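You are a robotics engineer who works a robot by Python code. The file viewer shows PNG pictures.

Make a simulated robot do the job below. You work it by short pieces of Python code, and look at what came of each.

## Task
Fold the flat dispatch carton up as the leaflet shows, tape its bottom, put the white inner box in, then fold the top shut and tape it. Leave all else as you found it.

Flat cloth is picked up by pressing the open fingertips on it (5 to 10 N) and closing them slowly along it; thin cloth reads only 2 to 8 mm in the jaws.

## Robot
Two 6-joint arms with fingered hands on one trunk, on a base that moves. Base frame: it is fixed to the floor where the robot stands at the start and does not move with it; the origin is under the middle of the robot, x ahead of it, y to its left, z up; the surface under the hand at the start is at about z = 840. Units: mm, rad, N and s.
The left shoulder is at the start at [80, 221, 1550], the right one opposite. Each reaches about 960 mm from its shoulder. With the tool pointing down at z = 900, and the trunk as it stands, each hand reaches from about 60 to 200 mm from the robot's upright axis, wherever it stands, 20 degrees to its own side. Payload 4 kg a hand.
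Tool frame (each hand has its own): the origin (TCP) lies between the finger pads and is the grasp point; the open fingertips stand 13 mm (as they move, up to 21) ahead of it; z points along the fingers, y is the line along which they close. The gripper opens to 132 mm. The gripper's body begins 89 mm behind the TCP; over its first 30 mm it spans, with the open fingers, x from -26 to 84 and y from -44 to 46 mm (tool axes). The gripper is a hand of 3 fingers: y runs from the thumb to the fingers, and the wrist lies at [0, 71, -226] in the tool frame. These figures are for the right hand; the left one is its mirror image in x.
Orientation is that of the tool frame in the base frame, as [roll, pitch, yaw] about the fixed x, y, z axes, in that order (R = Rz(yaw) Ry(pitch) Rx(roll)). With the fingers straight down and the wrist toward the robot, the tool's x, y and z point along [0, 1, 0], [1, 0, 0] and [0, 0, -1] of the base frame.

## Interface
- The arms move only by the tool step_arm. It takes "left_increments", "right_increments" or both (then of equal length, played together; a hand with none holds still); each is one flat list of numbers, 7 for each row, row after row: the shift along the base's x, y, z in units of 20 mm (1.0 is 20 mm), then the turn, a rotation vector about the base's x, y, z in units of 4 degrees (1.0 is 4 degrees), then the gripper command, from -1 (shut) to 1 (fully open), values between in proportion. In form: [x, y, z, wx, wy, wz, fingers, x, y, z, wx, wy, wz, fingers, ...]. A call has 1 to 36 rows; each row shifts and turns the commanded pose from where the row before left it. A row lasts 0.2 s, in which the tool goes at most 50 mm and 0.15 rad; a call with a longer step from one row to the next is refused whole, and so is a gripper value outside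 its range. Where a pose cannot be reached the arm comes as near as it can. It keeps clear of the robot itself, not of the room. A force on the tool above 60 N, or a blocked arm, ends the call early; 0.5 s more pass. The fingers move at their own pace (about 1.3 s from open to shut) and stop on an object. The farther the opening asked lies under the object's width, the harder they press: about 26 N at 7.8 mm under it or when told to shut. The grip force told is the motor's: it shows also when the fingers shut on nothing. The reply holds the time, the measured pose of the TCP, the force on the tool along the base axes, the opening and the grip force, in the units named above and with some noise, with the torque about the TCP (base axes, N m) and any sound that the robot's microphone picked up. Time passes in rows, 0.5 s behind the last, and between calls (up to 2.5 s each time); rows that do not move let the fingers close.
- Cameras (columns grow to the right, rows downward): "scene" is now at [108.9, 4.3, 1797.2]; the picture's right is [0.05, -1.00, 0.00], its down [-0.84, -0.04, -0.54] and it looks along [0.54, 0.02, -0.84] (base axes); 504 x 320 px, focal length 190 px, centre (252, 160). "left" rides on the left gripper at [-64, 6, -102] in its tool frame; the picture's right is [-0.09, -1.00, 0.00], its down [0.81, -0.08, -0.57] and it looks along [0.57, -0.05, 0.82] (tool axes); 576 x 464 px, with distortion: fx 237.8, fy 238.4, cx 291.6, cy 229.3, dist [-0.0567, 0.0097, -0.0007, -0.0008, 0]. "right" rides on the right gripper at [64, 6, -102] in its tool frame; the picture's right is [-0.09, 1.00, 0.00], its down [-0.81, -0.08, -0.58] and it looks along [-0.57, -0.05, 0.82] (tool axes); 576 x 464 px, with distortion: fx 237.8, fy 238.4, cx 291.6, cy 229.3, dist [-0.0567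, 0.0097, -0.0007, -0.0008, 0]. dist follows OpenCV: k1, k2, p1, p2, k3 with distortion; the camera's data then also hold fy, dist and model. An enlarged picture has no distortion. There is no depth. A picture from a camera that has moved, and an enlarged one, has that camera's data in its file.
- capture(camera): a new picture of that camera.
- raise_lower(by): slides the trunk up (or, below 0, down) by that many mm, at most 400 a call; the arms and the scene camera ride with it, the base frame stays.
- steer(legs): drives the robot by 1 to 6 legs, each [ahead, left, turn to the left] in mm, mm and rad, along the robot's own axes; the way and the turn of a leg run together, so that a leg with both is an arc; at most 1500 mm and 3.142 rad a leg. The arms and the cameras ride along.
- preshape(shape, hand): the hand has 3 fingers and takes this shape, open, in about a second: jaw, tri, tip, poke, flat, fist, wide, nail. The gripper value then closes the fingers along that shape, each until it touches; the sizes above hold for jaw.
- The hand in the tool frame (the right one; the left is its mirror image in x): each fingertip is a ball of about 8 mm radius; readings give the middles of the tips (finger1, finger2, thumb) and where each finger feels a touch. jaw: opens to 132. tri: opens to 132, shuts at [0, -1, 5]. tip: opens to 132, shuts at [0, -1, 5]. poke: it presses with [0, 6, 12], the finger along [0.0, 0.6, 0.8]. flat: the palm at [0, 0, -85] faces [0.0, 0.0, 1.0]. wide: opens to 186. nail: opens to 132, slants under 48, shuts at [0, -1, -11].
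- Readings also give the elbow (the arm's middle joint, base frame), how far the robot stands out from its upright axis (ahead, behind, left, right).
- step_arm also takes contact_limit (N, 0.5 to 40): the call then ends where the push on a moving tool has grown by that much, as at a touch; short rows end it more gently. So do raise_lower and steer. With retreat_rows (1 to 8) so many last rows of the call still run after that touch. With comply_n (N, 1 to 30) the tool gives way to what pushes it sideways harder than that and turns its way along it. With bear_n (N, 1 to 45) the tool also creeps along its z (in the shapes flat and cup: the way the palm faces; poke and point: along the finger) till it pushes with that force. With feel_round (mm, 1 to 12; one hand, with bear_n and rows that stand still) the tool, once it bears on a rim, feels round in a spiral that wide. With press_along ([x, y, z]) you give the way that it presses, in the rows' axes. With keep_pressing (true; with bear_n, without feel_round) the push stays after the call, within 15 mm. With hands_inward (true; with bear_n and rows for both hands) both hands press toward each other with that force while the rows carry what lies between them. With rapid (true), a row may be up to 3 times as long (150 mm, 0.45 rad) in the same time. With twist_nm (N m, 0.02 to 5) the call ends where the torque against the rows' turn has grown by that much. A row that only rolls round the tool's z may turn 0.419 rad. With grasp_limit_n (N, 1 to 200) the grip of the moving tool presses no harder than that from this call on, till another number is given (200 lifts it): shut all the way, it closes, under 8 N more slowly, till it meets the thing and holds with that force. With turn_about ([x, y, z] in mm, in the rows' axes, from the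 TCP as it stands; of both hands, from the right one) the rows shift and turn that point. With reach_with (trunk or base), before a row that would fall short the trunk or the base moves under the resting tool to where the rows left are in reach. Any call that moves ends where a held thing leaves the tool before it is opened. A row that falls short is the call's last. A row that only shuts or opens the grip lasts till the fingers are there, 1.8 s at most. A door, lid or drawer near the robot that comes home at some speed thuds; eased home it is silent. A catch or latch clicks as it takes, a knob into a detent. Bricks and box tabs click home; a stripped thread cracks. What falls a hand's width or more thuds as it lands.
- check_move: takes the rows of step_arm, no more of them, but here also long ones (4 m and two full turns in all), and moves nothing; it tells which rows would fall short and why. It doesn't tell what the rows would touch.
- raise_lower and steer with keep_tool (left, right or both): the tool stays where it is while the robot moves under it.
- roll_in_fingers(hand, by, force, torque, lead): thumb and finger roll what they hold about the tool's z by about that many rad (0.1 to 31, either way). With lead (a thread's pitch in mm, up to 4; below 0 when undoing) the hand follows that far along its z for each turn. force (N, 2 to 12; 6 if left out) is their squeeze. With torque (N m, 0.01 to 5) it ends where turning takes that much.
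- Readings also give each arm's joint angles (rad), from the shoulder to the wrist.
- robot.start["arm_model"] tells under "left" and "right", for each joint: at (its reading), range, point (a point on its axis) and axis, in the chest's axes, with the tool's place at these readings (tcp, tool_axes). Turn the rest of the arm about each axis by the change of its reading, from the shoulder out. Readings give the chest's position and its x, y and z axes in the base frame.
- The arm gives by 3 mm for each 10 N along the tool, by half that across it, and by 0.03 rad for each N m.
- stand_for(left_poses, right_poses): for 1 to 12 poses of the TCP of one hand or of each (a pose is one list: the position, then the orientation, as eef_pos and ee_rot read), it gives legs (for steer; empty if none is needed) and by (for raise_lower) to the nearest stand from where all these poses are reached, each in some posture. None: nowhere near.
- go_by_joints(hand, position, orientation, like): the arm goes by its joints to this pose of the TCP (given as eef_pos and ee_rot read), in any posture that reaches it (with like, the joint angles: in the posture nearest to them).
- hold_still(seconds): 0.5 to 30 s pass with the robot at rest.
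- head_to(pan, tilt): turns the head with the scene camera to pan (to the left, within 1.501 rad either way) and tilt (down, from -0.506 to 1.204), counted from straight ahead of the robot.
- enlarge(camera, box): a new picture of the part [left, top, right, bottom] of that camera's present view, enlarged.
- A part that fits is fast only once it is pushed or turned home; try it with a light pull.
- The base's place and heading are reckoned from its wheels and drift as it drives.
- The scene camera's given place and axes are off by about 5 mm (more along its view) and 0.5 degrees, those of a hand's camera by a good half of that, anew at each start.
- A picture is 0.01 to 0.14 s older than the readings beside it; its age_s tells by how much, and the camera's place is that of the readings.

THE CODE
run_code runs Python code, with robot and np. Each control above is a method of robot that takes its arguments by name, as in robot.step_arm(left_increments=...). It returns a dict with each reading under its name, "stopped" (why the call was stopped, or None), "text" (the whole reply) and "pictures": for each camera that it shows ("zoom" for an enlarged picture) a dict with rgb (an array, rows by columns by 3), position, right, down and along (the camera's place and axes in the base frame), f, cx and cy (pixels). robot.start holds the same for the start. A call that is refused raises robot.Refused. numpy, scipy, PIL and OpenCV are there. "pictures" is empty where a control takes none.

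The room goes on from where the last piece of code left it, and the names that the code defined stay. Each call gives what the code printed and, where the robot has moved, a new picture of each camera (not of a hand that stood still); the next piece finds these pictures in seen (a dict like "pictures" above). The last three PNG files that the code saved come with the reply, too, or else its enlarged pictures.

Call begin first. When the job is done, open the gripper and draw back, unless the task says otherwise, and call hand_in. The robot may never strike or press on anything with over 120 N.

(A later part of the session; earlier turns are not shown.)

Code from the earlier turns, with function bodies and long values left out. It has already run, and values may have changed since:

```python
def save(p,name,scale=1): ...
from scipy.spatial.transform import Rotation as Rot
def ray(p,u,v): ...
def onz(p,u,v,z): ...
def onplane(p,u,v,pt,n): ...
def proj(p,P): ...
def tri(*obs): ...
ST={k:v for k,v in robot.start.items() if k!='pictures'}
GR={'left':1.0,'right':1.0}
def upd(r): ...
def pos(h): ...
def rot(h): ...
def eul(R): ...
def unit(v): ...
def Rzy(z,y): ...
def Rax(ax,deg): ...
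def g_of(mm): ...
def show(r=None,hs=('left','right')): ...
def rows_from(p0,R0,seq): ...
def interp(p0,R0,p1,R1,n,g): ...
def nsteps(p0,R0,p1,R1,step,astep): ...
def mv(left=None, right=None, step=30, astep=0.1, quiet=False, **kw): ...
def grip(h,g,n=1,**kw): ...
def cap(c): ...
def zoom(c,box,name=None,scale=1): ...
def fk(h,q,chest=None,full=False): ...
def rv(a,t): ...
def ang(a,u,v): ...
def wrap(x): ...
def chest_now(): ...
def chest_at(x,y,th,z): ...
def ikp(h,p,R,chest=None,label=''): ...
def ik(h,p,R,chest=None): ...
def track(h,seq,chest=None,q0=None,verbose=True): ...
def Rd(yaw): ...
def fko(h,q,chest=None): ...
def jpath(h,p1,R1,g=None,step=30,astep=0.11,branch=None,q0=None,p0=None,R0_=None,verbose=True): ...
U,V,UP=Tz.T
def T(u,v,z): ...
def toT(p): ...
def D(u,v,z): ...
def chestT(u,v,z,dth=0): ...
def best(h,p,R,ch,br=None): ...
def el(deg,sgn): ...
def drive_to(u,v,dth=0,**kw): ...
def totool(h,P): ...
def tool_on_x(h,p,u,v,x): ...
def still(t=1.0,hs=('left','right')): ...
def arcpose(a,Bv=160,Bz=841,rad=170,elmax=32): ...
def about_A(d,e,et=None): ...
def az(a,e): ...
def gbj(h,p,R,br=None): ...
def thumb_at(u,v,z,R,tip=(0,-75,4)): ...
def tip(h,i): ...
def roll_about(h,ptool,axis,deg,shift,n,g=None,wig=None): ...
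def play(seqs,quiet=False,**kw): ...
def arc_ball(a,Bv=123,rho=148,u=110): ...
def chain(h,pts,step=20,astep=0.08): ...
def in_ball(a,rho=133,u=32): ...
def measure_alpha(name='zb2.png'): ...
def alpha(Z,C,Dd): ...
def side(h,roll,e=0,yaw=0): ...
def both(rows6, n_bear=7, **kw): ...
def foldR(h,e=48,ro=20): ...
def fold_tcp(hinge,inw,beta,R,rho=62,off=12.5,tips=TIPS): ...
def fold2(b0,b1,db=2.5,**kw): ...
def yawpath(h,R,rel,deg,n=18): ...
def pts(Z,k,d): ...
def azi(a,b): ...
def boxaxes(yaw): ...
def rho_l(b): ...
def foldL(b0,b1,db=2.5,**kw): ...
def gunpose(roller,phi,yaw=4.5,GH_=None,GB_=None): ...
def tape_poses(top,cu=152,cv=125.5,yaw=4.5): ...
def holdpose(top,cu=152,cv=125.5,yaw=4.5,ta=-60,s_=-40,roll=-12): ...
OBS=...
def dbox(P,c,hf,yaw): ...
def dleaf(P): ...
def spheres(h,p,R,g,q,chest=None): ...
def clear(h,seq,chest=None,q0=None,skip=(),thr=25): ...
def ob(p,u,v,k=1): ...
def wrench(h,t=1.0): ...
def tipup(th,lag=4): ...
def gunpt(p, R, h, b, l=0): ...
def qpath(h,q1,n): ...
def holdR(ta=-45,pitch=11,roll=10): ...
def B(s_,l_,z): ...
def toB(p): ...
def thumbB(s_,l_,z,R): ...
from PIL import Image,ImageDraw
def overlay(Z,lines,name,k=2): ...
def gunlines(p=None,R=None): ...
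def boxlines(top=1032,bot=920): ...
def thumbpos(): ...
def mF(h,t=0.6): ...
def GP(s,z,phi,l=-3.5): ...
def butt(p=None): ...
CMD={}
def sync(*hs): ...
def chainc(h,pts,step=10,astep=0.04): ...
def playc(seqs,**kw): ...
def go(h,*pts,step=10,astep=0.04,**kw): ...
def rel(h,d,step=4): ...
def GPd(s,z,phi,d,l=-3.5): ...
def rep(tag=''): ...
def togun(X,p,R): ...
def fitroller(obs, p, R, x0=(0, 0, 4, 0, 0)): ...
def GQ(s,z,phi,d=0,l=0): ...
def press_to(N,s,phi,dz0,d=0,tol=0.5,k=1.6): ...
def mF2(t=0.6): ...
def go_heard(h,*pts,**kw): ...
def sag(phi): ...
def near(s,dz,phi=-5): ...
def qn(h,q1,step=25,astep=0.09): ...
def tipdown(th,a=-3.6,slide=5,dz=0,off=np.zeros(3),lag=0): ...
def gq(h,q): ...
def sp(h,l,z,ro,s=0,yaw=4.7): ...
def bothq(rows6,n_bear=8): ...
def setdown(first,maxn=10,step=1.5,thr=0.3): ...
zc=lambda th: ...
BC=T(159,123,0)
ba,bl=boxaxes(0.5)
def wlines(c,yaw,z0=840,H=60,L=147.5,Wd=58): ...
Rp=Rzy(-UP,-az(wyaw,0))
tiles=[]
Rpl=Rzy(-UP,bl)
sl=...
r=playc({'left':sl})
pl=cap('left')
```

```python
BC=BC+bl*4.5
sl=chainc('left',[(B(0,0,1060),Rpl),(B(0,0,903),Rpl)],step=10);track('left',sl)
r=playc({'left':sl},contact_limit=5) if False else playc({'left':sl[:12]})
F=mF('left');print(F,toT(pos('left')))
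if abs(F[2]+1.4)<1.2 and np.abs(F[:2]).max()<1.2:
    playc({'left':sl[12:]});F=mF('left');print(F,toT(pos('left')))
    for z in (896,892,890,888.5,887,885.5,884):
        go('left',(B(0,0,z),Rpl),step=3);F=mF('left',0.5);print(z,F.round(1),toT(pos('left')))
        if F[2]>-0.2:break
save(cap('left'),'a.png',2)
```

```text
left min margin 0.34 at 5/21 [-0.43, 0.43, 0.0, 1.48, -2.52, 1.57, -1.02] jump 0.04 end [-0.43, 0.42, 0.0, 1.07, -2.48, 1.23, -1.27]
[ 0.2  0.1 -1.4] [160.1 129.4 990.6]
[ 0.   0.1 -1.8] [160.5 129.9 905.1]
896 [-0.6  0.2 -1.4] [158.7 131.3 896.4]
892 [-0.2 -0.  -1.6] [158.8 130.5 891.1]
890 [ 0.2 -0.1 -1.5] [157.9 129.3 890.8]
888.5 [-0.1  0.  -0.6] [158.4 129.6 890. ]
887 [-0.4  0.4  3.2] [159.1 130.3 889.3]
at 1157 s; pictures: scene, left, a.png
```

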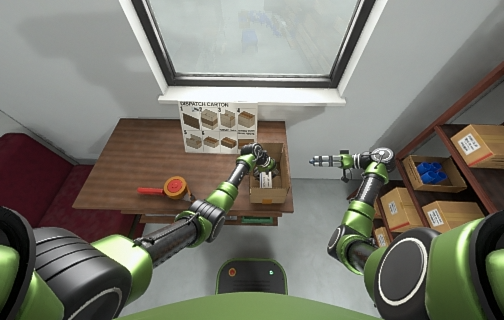

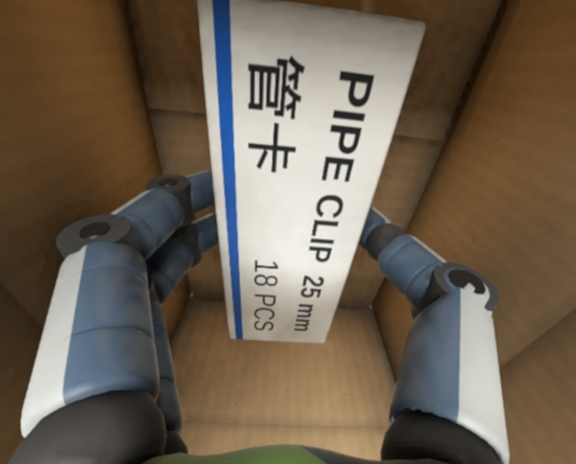

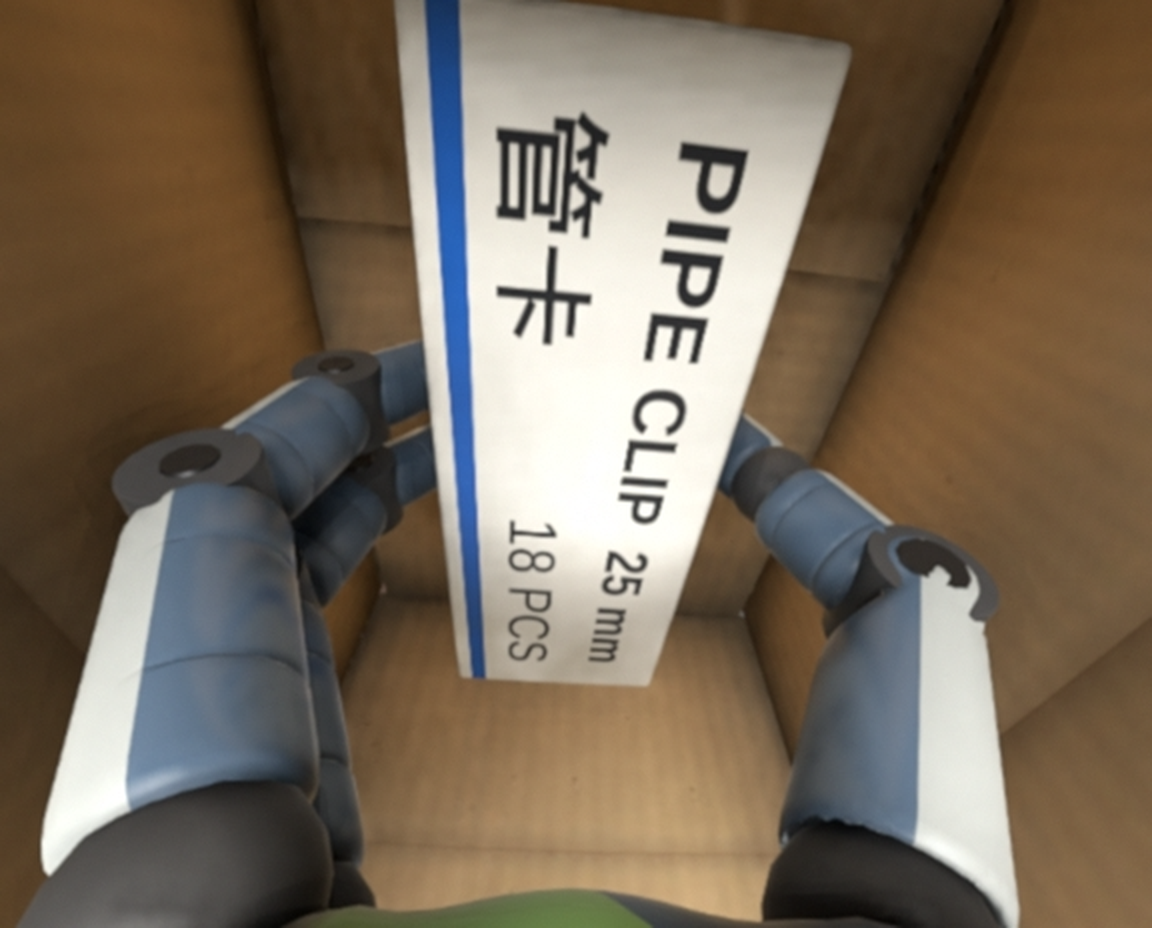

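```python
rel('left',UP*1.5)
playc({'left':[(*CMD['left'],g_of(72))]*3});print(mF('left'),ST['left_opening'])
go('left',(B(0,0,930),Rpl),step=6);go('left',(B(0,0,1090),Rpl),step=15)
pl=cap('left');overlay(pl,boxlines(1029,845),'a.png')
print([ (k,globals()[k]) for k in ('TIPS',)])
```

```text
[-0.2  0.1  0.1] 71.3
[('TIPS', array([[-12.3,   2.3,   3.5],
       [ 12.3,   2.3,   3.5],
       [  0. ,   2. ,   1. ]]))]
at 1164 s; pictures: scene, left, a.png
```

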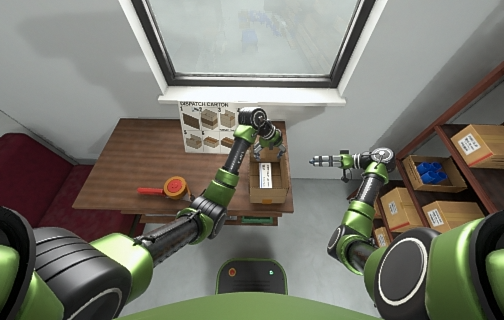

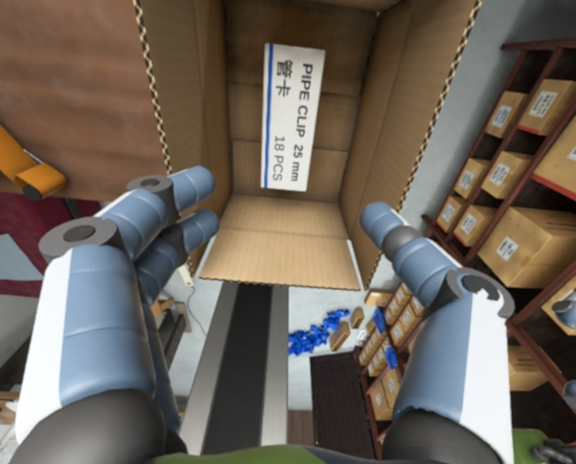

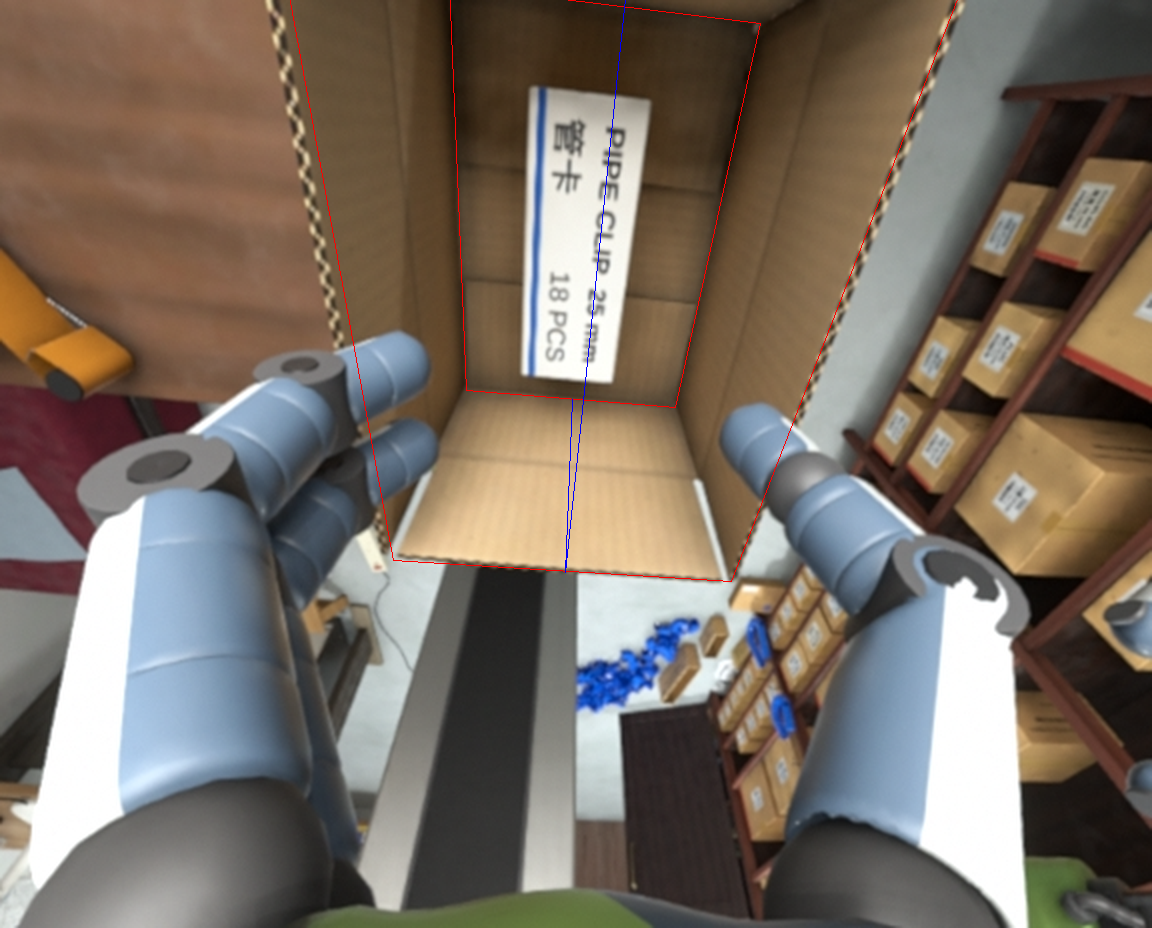

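```python
BC=BC+bl*1.0
def RN(e,yaw=0): return Rax(UP,yaw)@Rzy(ba*np.cos(np.radians(e))-UP*np.sin(np.radians(e)),-bl)
def RF(e,yaw=0): return Rax(UP,yaw)@Rzy(-ba*np.cos(np.radians(e))-UP*np.sin(np.radians(e)),bl)
def shortposes(eN,eF,bs,yN=0,yF=0):
    HN,HF=B(-121.5,0,943),B(121.5,0,943)
    return {'right':[(fold_tcp(HN,ba,b,RN(eN,yN)),RN(eN,yN),-1.0) for b in bs],'left':[(fold_tcp(HF,-ba,b,RF(eF,yF)),RF(eF,yF),-1.0) for b in bs]}
bs=[-14,0,30,60,90,110]
def handgap(sq,ch,brs):
    m=(999,)
    for a,b in zip(sq['left'],sq['right']):
        SL=spheres('left',*a,best('left',a[0],a[1],ch,brs[0])[1],ch);SR=spheres('right',*b,best('right',b[0],b[1],ch,brs[1])[1],ch)
        for x in SL:
            for y in SR:
                d=np.linalg.norm(x[1]-y[1])-x[2]-y[2]
                if d<m[0]: m=(round(d),x[0],y[0])
    return m
for bu,bv in ((-350,60),(-350,125),(-400,125),(-400,40)):
  for cz in (1420,1500,1576):
    ch=chestT(bu,bv,cz,0)
    for eN,eF in ((55,75),(65,82)):
        sq=shortposes(eN,eF,bs)
        print(bu,bv,cz,eN,eF,{h+str(br):float(round(min(best(h,p,R,ch,br)[0] for p,R,g in sq[h]),2)) for h in sq for br in (1,-1)})
```

```text
-350 60 1420 55 75 {'right1': -0.27, 'right-1': 0.22, 'left1': 0.09, 'left-1': 0.09}
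-350 60 1420 65 82 {'right1': -0.13, 'right-1': 0.22, 'left1': 0.13, 'left-1': 0.13}
-350 60 1500 55 75 {'right1': -0.26, 'right-1': 0.41, 'left1': 0.24, 'left-1': 0.24}
-350 60 1500 65 82 {'right1': -0.11, 'right-1': 0.4, 'left1': 0.28, 'left-1': 0.28}
-350 60 1576 55 75 {'right1': -0.26, 'right-1': 0.62, 'left1': -9.0, 'left-1': -9.0}
-350 60 1576 65 82 {'right1': -0.09, 'right-1': 0.6, 'left1': 0.43, 'left-1': 0.45}
-350 125 1420 55 75 {'right1': -0.16, 'right-1': 0.1, 'left1': 0.18, 'left-1': 0.18}
-350 125 1420 65 82 {'right1': -0.0, 'right-1': 0.11, 'left1': 0.22, 'left-1': 0.22}
-350 125 1500 55 75 {'right1': -0.14, 'right-1': 0.31, 'left1': 0.34, 'left-1': 0.34}
-350 125 1500 65 82 {'right1': 0.02, 'right-1': 0.29, 'left1': 0.38, 'left-1': 0.38}
-350 125 1576 55 75 {'right1': -0.11, 'right-1': 0.53, 'left1': -9.0, 'left-1': -9.0}
-350 125 1576 65 82 {'right1': 0.07, 'right-1': 0.5, 'left1': -9.0, 'left-1': -9.0}
-400 125 1420 55 75 {'right1': -0.03, 'right-1': 0.18, 'left1': -9.0, 'left-1': -9.0}
-400 125 1420 65 82 {'right1': 0.08, 'right-1': 0.2, 'left1': 0.28, 'left-1': 0.28}
-400 125 1500 55 75 {'right1': 0.0, 'right-1': 0.38, 'left1': -9.0, 'left-1': -9.0}
-400 125 1500 65 82 {'right1': 0.11, 'right-1': 0.38, 'left1': -9.0, 'left-1': -9.0}
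-400 125 1576 55 75 {'right1': 0.06, 'right-1': 0.59, 'left1': -9.0, 'left-1': -9.0}
-400 125 1576 65 82 {'right1': 0.16, 'right-1': 0.58, 'left1': -9.0, 'left-1': -9.0}
-400 40 1420 55 75 {'right1': -0.22, 'right-1': 0.33, 'left1': -9.0, 'left-1': -9.0}
-400 40 1420 65 82 {'right1': -0.07, 'right-1': 0.34, 'left1': 0.17, 'left-1': 0.17}
-400 40 1500 55 75 {'right1': -0.21, 'right-1': 0.51, 'left1': -9.0, 'left-1': -9.0}
-400 40 1500 65 82 {'right1': -0.05, 'right-1': 0.51, 'left1': -9.0, 'left-1': -9.0}
-400 40 1576 55 75 {'right1': -0.19, 'right-1': 0.72, 'left1': -9.0, 'left-1': -9.0}
-400 40 1576 65 82 {'right1': -0.02, 'right-1': 0.71, 'left1': -9.0, 'left-1': -9.0}
at 1164 s; pictures: none, as the robot has not moved
```

```python
def longposes(bs,e=48,ro=20):
    Y=Rax(UP,0.5)
    RL_,RR_=Y@foldR('left',e,ro),Y@foldR('right',e,ro)
    return {'left':[(fold_tcp(B(0,84.5,946),-bl,b,RL_,rho_l(b)),RL_,-1.0) for b in bs],'right':[(fold_tcp(B(0,-84.5,946),bl,b,RR_,rho_l(b)),RR_,-1.0) for b in bs]}
for bu,bv,cz in ((-350,110,1500),(-350,110,1530),(-340,125,1520)):
    ch=chestT(bu,bv,cz,0)
    sq=longposes([-14,0,30,60,90]);print('long',bu,bv,cz,{h+str(br):float(round(min(best(h,p,R,ch,br)[0] for p,R,g in sq[h]),2)) for h in sq for br in (1,-1)})
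    for eN,eF in ((55,75),(60,78),(65,82)):
        sq=shortposes(eN,eF,bs);print(eN,eF,{h+str(br):float(round(min(best(h,p,R,ch,br)[0] for p,R,g in sq[h]),2)) for h in sq for br in (1,-1)},handgap(sq,ch,(1,-1)), best('left',*sq['left'][0][:2],ch,1)[1].round(1),best('left',*sq['left'][0][:2],ch,-1)[1].round(1),best('right',*sq['right'][0][:2],ch,-1)[1].round(1))
for k in ('carton','white'): OBS.pop(k,None)
c=toT(BC)
OBS['flapL']=((c[0],c[1]+86,936),(122,3,96),0.5);OBS['flapR']=((c[0],c[1]-86,936),(122,3,96),0.5);OBS['wallN']=((c[0]-121.5,c[1],892),(2,86,52),0.5);OBS['wallF']=((c[0]+121.5,c[1],892),(2,86,52),0.5)
ch=chestT(-350,110,1500,0);sq=shortposes(58,77,np.arange(-14,111,8))
for h,br in (('left',1),('right',-1)): clear(h,sq[h],ch,best(h,*sq[h][0][:2],ch,br)[1])
print([toB(x[0]).round() for x in sq['left'][::3]],[toB(x[0]).round() for x in sq['right'][::3]])
```

```text
long -350 110 1500 {'left1': 0.04, 'left-1': 0.31, 'right1': -0.02, 'right-1': 0.39}
55 75 {'right1': -0.19, 'right-1': 0.33, 'left1': 0.31, 'left-1': 0.31} (59, 'tip', 'tip') [-0.2  0.9  0.   0.5 -2.4  1.5 -1.3] [-0.2  0.9  0.   0.5  0.7 -1.5  1.8] [-0.9 -0.4  0.   2.2  0.1 -0.9  2.2]
60 78 {'right1': -0.09, 'right-1': 0.32, 'left1': 0.33, 'left-1': 0.33} (45, 'blk', 'cam') [-0.2  0.8  0.   0.7 -2.4  1.5 -1.3] [-0.2  0.8  0.   0.7  0.7 -1.5  1.8] [-0.8 -0.4  0.   2.2  0.2 -1.   2.2]
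65 82 {'right1': -0.01, 'right-1': 0.31, 'left1': 0.35, 'left-1': 0.35} (25, 'blk', 'cam') [-0.2  0.8  0.   0.8 -2.4  1.6 -1.3] [-0.2  0.8  0.   0.8  0.7 -1.6  1.8] [-0.8 -0.4  0.   2.3  0.3 -1.1  2.2]
long -350 110 1530 {'left1': 0.06, 'left-1': 0.27, 'right1': -0.0, 'right-1': 0.35}
55 75 {'right1': -0.18, 'right-1': 0.41, 'left1': -9.0, 'left-1': -9.0} (59, 'tip', 'tip') [0. 0. 0. 0. 0. 0. 0.] [0. 0. 0. 0. 0. 0. 0.] [-0.9 -0.5  0.   2.2  0.1 -0.8  2.2]
60 78 {'right1': -0.08, 'right-1': 0.4, 'left1': 0.39, 'left-1': 0.39} (45, 'blk', 'cam') [-0.2  0.9  0.   0.5 -2.4  1.4 -1.4] [-0.2  0.9  0.   0.5  0.7 -1.4  1.7] [-0.8 -0.4  0.   2.2  0.2 -0.9  2.2]
65 82 {'right1': 0.0, 'right-1': 0.39, 'left1': 0.42, 'left-1': 0.42} (25, 'blk', 'cam') [-0.2  0.8  0.   0.7 -2.4  1.5 -1.4] [-0.2  0.8  0.   0.7  0.7 -1.5  1.8] [-0.8 -0.4  0.   2.2  0.3 -1.   2.1]
long -340 125 1520 {'left1': 0.02, 'left-1': 0.32, 'right1': 0.02, 'right-1': 0.32}
55 75 {'right1': -0.17, 'right-1': 0.35, 'left1': 0.37, 'left-1': 0.37} (59, 'tip', 'tip') [-0.2  0.9  0.   0.4 -2.4  1.5 -1.4] [-0.2  0.9  0.   0.4  0.7 -1.5  1.8] [-0.9 -0.5  0.   2.2  0.1 -0.8  2.2]
60 78 {'right1': -0.07, 'right-1': 0.34, 'left1': 0.38, 'left-1': 0.38} (45, 'blk', 'cam') [-0.2  0.8  0.   0.6 -2.4  1.5 -1.3] [-0.2  0.8  0.   0.6  0.7 -1.5  1.8] [-0.8 -0.5  0.   2.2  0.2 -0.9  2.1]
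65 82 {'right1': 0.01, 'right-1': 0.33, 'left1': 0.4, 'left-1': 0.4} (25, 'blk', 'cam') [-0.2  0.7  0.   0.8 -2.4  1.5 -1.3] [-0.2  0.7  0.   0.8  0.7 -1.5  1.8] [-0.8 -0.4  0.   2.2  0.3 -1.   2.1]
left clearance ok
right clearance ok
[array([ 161.,   -0., 1001.]), array([ 136.,    0., 1007.]), array([ 110.,    0., 1002.]), array([ 86.,   0., 988.]), array([ 59.,   0., 969.]), array([ 48.,   0., 944.])] [array([-161.,   -0.,  997.]), array([-135.,    0., 1003.]), array([-109.,   -0.,  999.]), array([-77.,   0., 989.]), array([-55.,  -0., 973.]), array([-50.,  -0., 947.])]
at 1164 s; pictures: none, as the robot has not moved
```

```python
r=upd(robot.raise_lower(by=1576-ST['chest position'][2]));sync()
LA=[0.55,0.05,0,1.8,-1.5,0.45,-0.05];LB=[0.35,0.05,0,1.8,-1.5,-0.3,-0.05];RA=[0.3,0.08,0,1.8,-1.5,0.5,-0.05];RB=[0.1,0.05,0,1.8,-1.5,-0.3,-0.05]
sl=qn('left',LA,35,0.13);sr=qn('right',RA,35,0.13)
sl=[(p,R,-1.0) for p,R,g in sl];sr=[(p,R,-1.0) for p,R,g in sr]
print([toT(x[0]).round() for x in sl[::4]],toT(sl[-1][0]),toT(fko('left',LB)[0]));print([toT(x[0]).round() for x in sr[::4]],toT(sr[-1][0]),toT(fko('right',RB)[0]))
clear('left',sl);clear('right',sr)
r=playc({'left':sl,'right':sr},grasp_limit_n=200);show(r)
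gq('left',LB);gq('right',RB)
```

```text
[array([ 164.,  137., 1144.]), array([ 195.,  176., 1151.]), array([ 225.,  228., 1175.]), array([ 251.,  302., 1213.]), array([ 262.,  400., 1257.]), array([ 246.,  520., 1299.])] [ 236.2  552.9 1307.7] [ 272.4  611.2 1318.9]
[array([ 118.,  -44., 1189.]), array([ 163.,  -14., 1218.]), array([ 205.,    2., 1258.]), array([ 240.,    0., 1302.])] [ 253.6   -7.9 1320.8] [ 301.9  -63.  1317.6]
left clearance ok
right clearance ok
left p [ 790.3  218.4 1308.2] z [0.85, -0.5, 0.14] y [-0.46, -0.85, -0.26] F [0.9, 0.2, 0.0] T [0.0, 0.0, 0.02] open 0.0 gf 26.6 q [0.55, 0.04, 0.0, 1.81, -1.51, 0.44, -0.04]
right p [ 854.7 -337.2 1320.5] z [0.53, 0.84, 0.14] y [-0.79, 0.54, -0.29] F [-0.7, -0.7, -0.5] T [0.05, -0.04, 0.01] open 0.0 gf 25.8 q [0.3, 0.07, 0.0, 1.8, -1.48, 0.5, -0.07]
left joints allow a turn about the tool's z of: [0.0, 0.0] | right joints allow a turn about the tool's z of: [0.0, -2.793]
left p [ 821.   282.2 1320.3] z [0.97, 0.03, 0.25] y [0.05, -1.0, -0.08] F [-0.2, 0.1, 0.7] T [-0.02, 0.0, -0.02] open 0.0 gf 25.8 q [0.35, 0.04, 0.0, 1.81, -1.51, -0.3, -0.04]
right p [ 906.5 -385.4 1320.7] z [0.89, 0.38, 0.24] y [-0.37, 0.93, -0.08] F [1.1, -0.1, -1.1] T [0.0, -0.02, -0.01] open 0.0 gf 26.0 q [0.1, 0.04, 0.0, 1.81, -1.49, -0.3, -0.06]
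at 1175 s; pictures: scene, right, left
```

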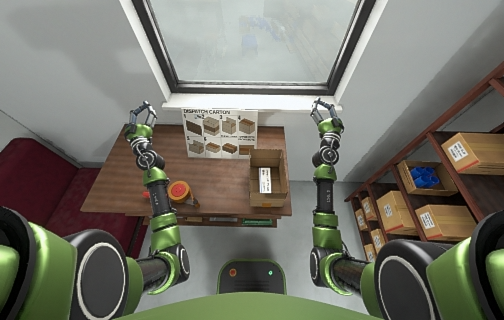

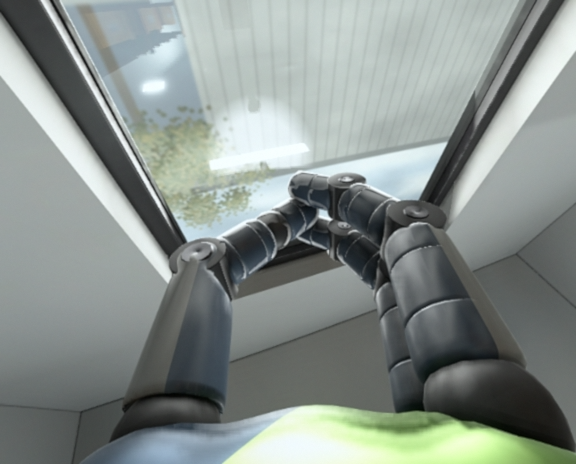

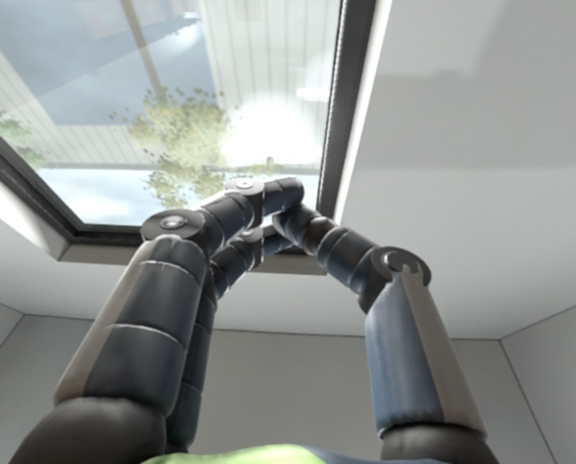

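```python
r=drive_to(-350,110,0);sync()
Z1=zoom('scene',[205,130,295,220],'a.png',2);overlay(Z1,boxlines(1029,840)+boxlines(944,944),'a.png')
ch=chestT(-350,110,1500,0);sq0=shortposes(58,77,[-16])
qs={h:best(h,sq0[h][0][0]+UP*50,sq0[h][0][1],ch,-1)[1] for h in sq0};print(qs)
sq={h:qn(h,qs[h],30,0.13) for h in qs}
for h in sq: print(h,len(sq[h]),[toT(x[0]).round() for x in sq[h][::4]]);clear(h,sq[h])
```

```text
left p [ 878.6  194.7 1320. ] z [0.97, 0.03, 0.25] y [0.05, -1.0, -0.08] F [-0.3, 0.5, 0.5] T [0.03, -0.03, -0.04] open 0.0 gf 26.1 q [0.35, 0.04, 0.0, 1.81, -1.51, -0.3, -0.04]
right p [ 967.3 -473.7 1320.3] z [0.89, 0.38, 0.25] y [-0.37, 0.93, -0.08] F [-0.3, 0.8, -0.1] T [0.0, -0.01, -0.01] open 0.0 gf 26.2 q [0.1, 0.04, 0.0, 1.81, -1.51, -0.3, -0.04]
[248.0, -276.8, 0.087]
{'right': array([-0.9, -0.4,  0. ,  2.4,  0.1, -1.1,  2.2]), 'left': array([-0.2,  0.9,  0. ,  0.8,  0.7, -1.7,  1.9])}
right 32 [array([ 347., -140., 1328.]), array([ 317., -103., 1352.]), array([ 289.,  -83., 1355.]), array([ 264.,  -66., 1336.]), array([ 238.,  -43., 1296.]), array([ 202.,   -7., 1243.]), array([ 147.,   41., 1188.]), array([  67.,   92., 1142.])]
right clearance ok
left 34 [array([ 331.,  524., 1324.]), array([ 362.,  539., 1324.]), array([ 394.,  550., 1299.]), array([ 422.,  543., 1252.]), array([ 443.,  508., 1192.]), array([ 448.,  442., 1135.]), array([ 431.,  350., 1095.]), array([ 391.,  247., 1086.]), array([ 334.,  148., 1111.])]
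left clearance {('leaf', 'tip'): (21, 23)}
at 1177 s; pictures: scene, right, left, a.png
```

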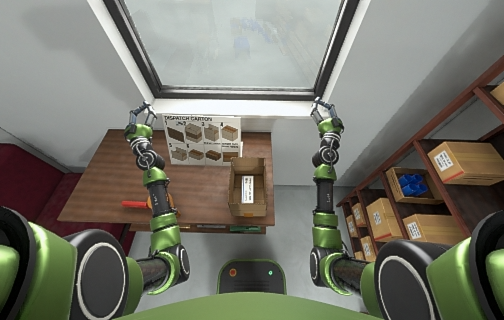

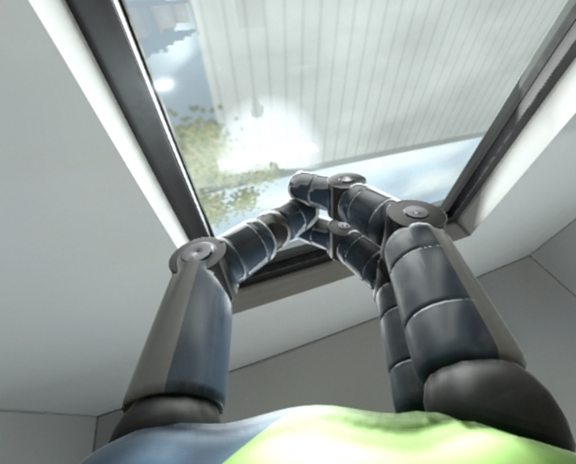

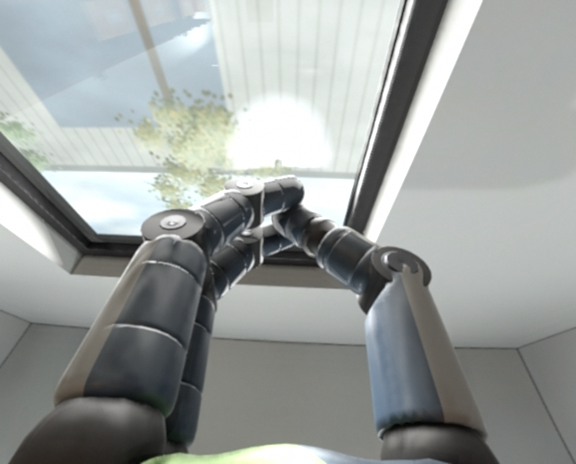

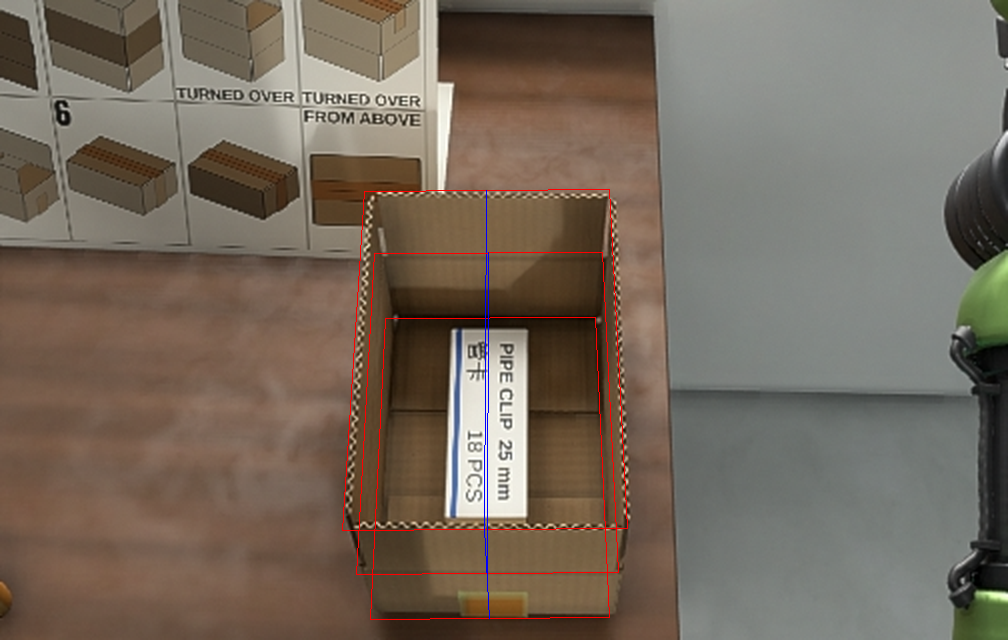

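```python
BC=BC-bl*2.5+ba*1
def qchain(h,qlist,step=30,astep=0.13):
    q0=np.array(ST[h+'_joint angles']);a,Ra=fko(h,q0);e0=pos(h)-a;w0=Rot.from_matrix(rot(h)@Ra.T).as_rotvec();seq=[];first=True
    pp=(pos(h),rot(h))
    for q1 in qlist:
        q1=np.array(q1,float);n=2
        while True:
            s=[]
            for i in range(1,n+1):
                t=i/n;p,R=fko(h,q0+(q1-q0)*t);k=(1-t) if first else 0
                s.append((p+e0*k,Rot.from_rotvec(w0*k).as_matrix()@R,GR[h]))
            P=[pp]+[x[:2] for x in s]
            if all(np.linalg.norm(a[0]-b[0])<step and np.linalg.norm(Rot.from_matrix(a[1]@b[1].T).as_rotvec())<astep for a,b in zip(P[:-1],P[1:])):break
            n+=1
        seq+=s;q0=q1;first=False;pp=s[-1][:2]
    return seq
sq0=shortposes(58,77,[-16]);qs={h:best(h,sq0[h][0][0]+UP*50,sq0[h][0][1],ch,-1)[1] for h in sq0}
sq={'left':qchain('left',[[0.05,0.4,0,1.65,0.7,-1.7,1.9],qs['left']]),'right':qchain('right',[qs['right']])}
for h in sq: print(h,len(sq[h]),[toT(x[0]).round() for x in sq[h][::4]]);clear(h,sq[h],thr=50);track(h,sq[h])
n=max(len(s) for s in sq.values());pad={h:sq[h]+[sq[h][-1]]*(n-len(sq[h])) for h in sq}
print(handgap(pad,None,(-1,-1)))
```

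```text
left 41 [array([ 324.,  527., 1329.]), array([ 323.,  553., 1351.]), array([ 324.,  580., 1344.]), array([ 329.,  593., 1312.]), array([ 339.,  582., 1262.]), array([ 346.,  541., 1208.]), array([ 346.,  473., 1164.]), array([ 330.,  389., 1141.]), array([ 296.,  304., 1143.]), array([ 318.,  218., 1127.]), array([ 319.,  124., 1123.])]
left clearance ok
left min margin 0.31 at 33/41 [0.05, 0.4, 0.0, 1.65, 0.7, -1.7, 1.9] jump 0.12 end [-0.2, 0.86, 0.0, 0.78, 0.73, -1.66, 1.93]
right 32 [array([ 347., -140., 1328.]), array([ 317., -104., 1351.]), array([ 289.,  -84., 1355.]), array([ 264.,  -68., 1335.]), array([ 238.,  -46., 1296.]), array([ 202.,  -10., 1243.]), array([ 147.,   38., 1188.]), array([  68.,   89., 1142.])]
right clearance ok
right min margin 0.19 at 31/32 [-0.85, -0.4, 0.0, 2.37, 0.14, -1.12, 2.2] jump 0.07 end [-0.85, -0.4, 0.0, 2.37, 0.14, -1.12, 2.2]
(97, 'elbow', 'palm')
at 1177 s; pictures: none, as the robot has not moved
```

```python
r=playc(sq)
r=upd(robot.raise_lower(by=1500-ST['chest position'][2]));sync();show(r)
print(toB(pos('left')),toB(pos('right')))
pl,pr=cap('left'),cap('right');overlay(pl,boxlines(1029,944),'a.png',1);overlay(pr,boxlines(1029,944),'b.png',1)
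```

```text
left p [ 910.3 -199.8 1051.6] z [-0.22, -0.03, -0.97] y [-0.09, 1.0, -0.01] F [-0.2, 0.5, 0.3] T [0.0, -0.01, -0.01] open 0.0 gf 26.1 q [-0.2, 0.84, 0.0, 0.82, 0.74, -1.67, 1.93]
right p [ 585.8 -237.1 1049.6] z [0.53, 0.05, -0.85] y [0.1, -1.0, 0.0] F [0.5, 0.7, 0.5] T [0.01, -0.03, -0.01] open 0.0 gf 26.0 q [-0.86, -0.41, 0.0, 2.38, 0.13, -1.11, 2.21]
[ 160.5   -1.7 1051.6] [-166.1   -7.7 1049.6]
at 1188 s; pictures: scene, right, left, a.png, b.png
```

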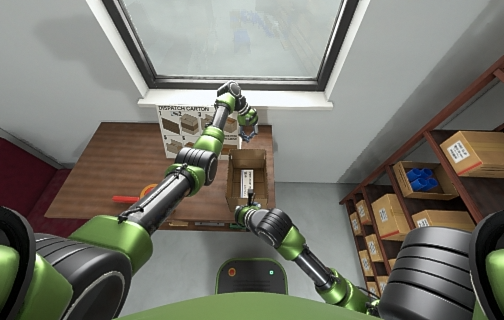

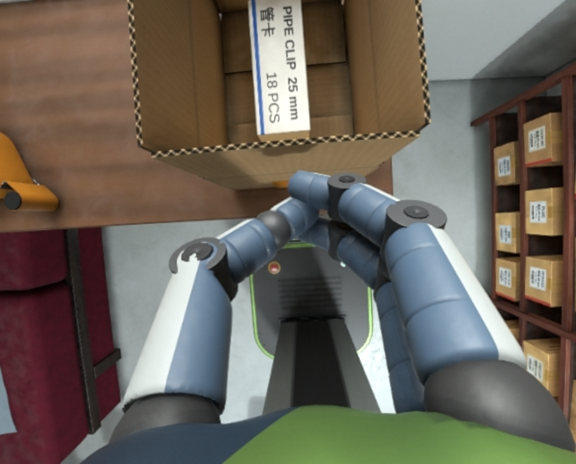

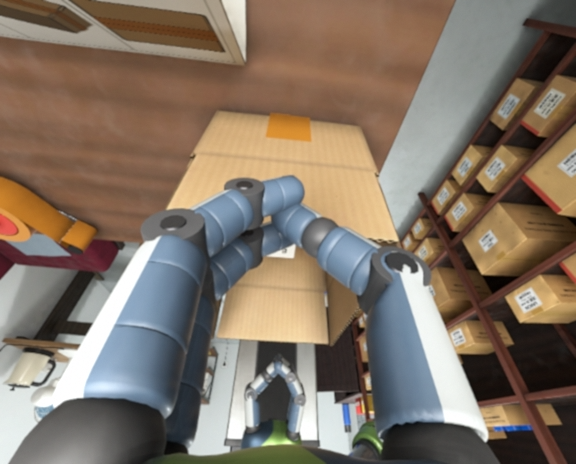

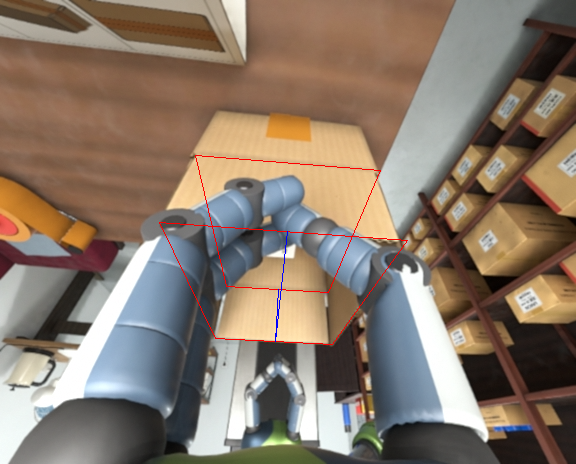

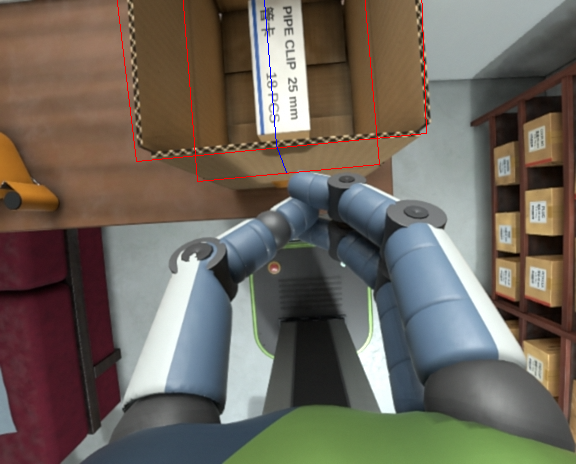

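```python
sq0=shortposes(58,77,[-16])
playc({h:chainc(h,[sq0[h][0]],step=12) for h in sq0})
def foldS(b0,b1,db=2.5):
    bs=np.arange(b0,b1+0.01*np.sign(b1-b0),db*np.sign(b1-b0))[1:]
    r=playc(shortposes(58,77,bs));FL,FR=mF2(0.5);print(b1,'FL',FL,'FR',FR,r.get('left_touch'),r.get('right_touch'));return FL,FR
foldS(-16,4);foldS(4,24)
FL,FR=foldS(24,54)
pl,pr=cap('left'),cap('right');overlay(pl,boxlines(1029,944),'a.png',1);overlay(pr,boxlines(1029,944),'b.png',1)
```

```text
4 FL [0.1 0.2 0. ] FR [-1.4 -0.   0.3] None None
24 FL [ 4.3 -0.4  0.3] FR [-4.2 -0.1  0.7] None None
54 FL [ 3.6 -0.5  1.7] FR [-2.5  0.3  1.6] None None
at 1198 s; pictures: scene, right, left, a.png, b.png
```

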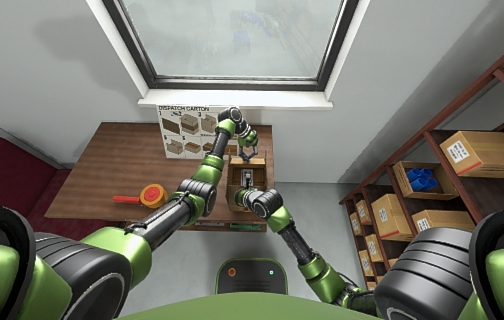

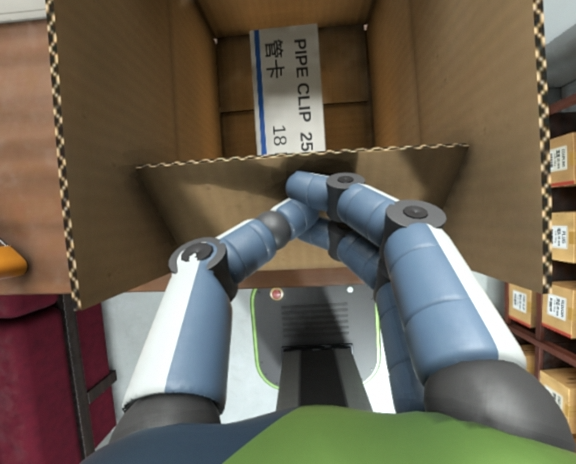

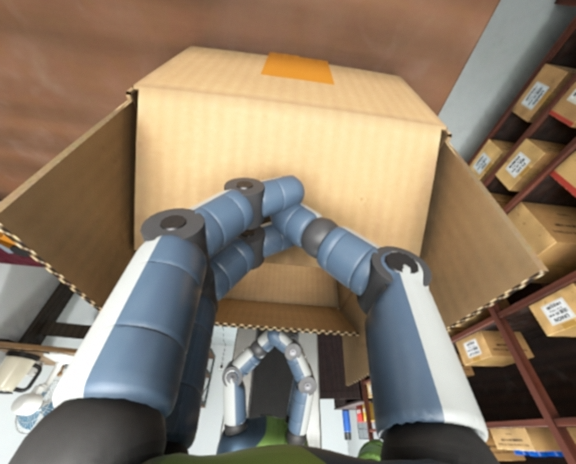

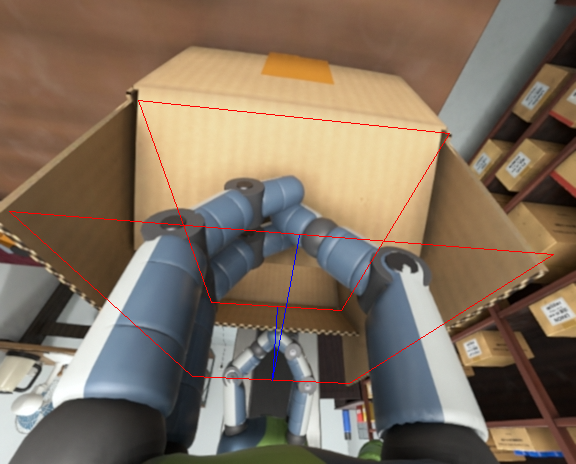

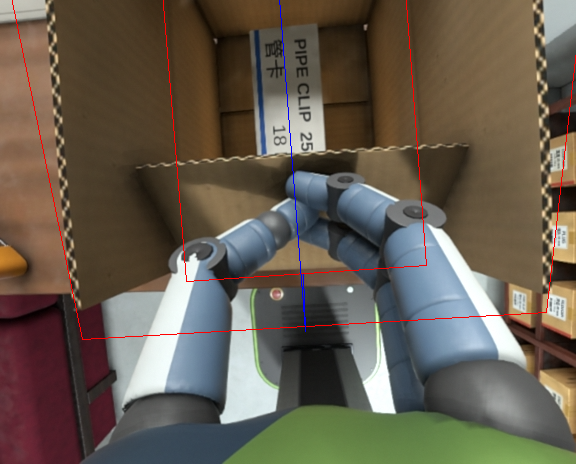

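```python
foldS(54,84);b=84
while b<116:
    b1=min(b+(10 if b<100 else 4),116)
    FL,FR=foldS(b,b1,2);b=b1
    if max(FL[2],FR[2])>7.5:break
pl,pr=cap('left'),cap('right');save(pl,'a.png',1);save(pr,'b.png',1)
```

```text
84 FL [2.4 0.4 3.7] FR [-2.3  0.2  3. ] None None
94 FL [1.1 0.5 3.5] FR [-0.9  0.1  2.6] None None
104 FL [0.8 0.2 3.2] FR [ 0.3 -0.5  3.3] None None
108 FL [ 0.9 -0.5  3. ] FR [-0.7 -0.   2.8] None None
112 FL [-0.1  0.1  2.1] FR [-0.  -0.1  2.2] None None
116 FL [-2.5  0.4  6.9] FR [ 1.3 -0.6  4.3] None None
at 1210 s; pictures: scene, right, left, a.png, b.png
```

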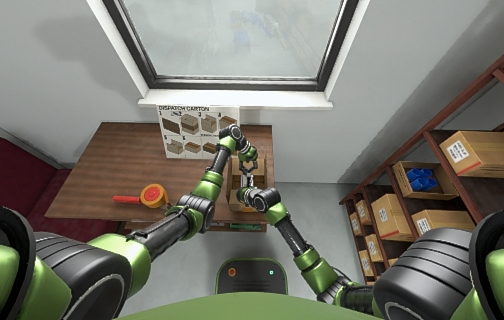

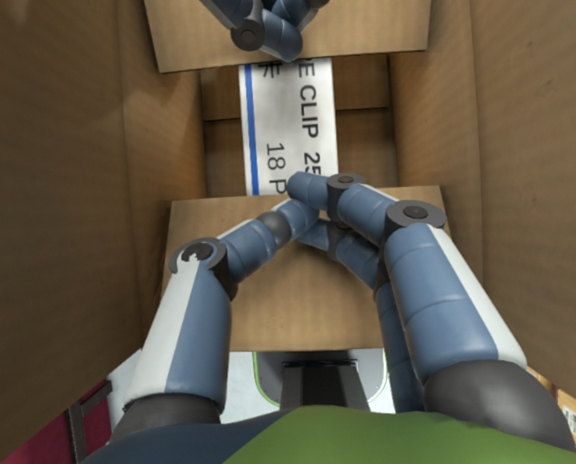

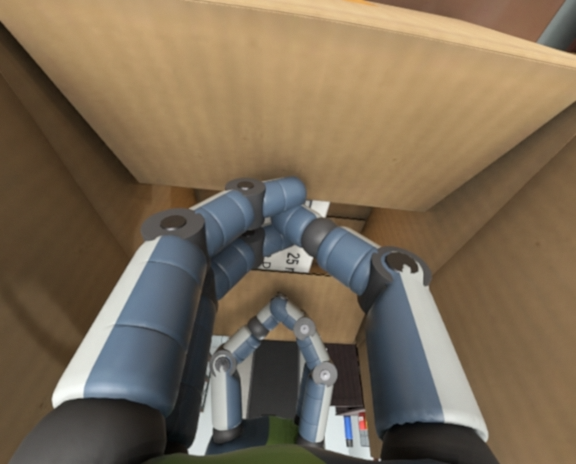

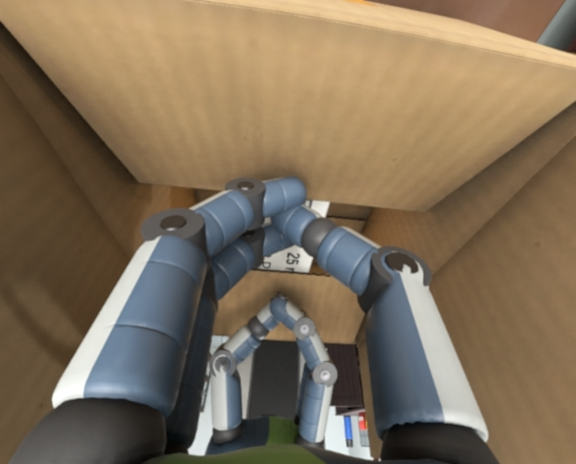

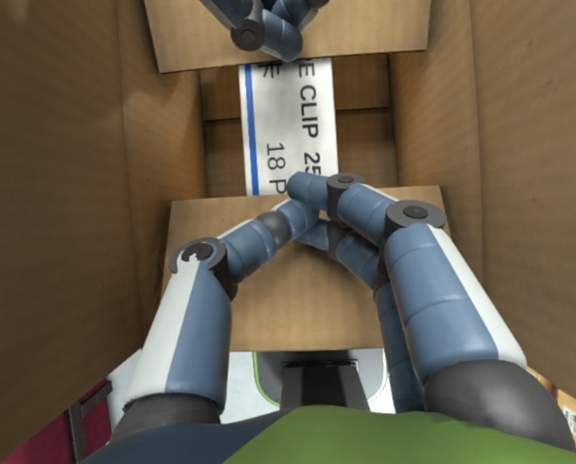

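```python
foldS(116,114,1);still(2.5)
foldS(114,74,4)
playc({'left':chainc('left',[(CMD['left'][0]+UP*110+ba*40,None)],step=15),'right':chainc('right',[(CMD['right'][0]+UP*100-ba*50,None)],step=15)})
pl,pr=cap('left'),cap('right');overlay(pl,boxlines(1029,944),'a.png',2);overlay(pr,boxlines(1029,944),'b.png',2)
```

```text
114 FL [-0.7 -0.2  3.2] FR [1.1 0.4 1.6] None None
mean F (table axes) {'left': [-0.72, -0.12, 3.0], 'right': [1.67, 0.18, 1.73]} {'left': [207.9, 126.4, 934.0], 'right': [109.4, 126.1, 939.1]}
74 FL [0.2 0.2 0.1] FR [-0.6  0.2  0.2] None None
at 1219 s; pictures: scene, right, left, a.png, b.png
```

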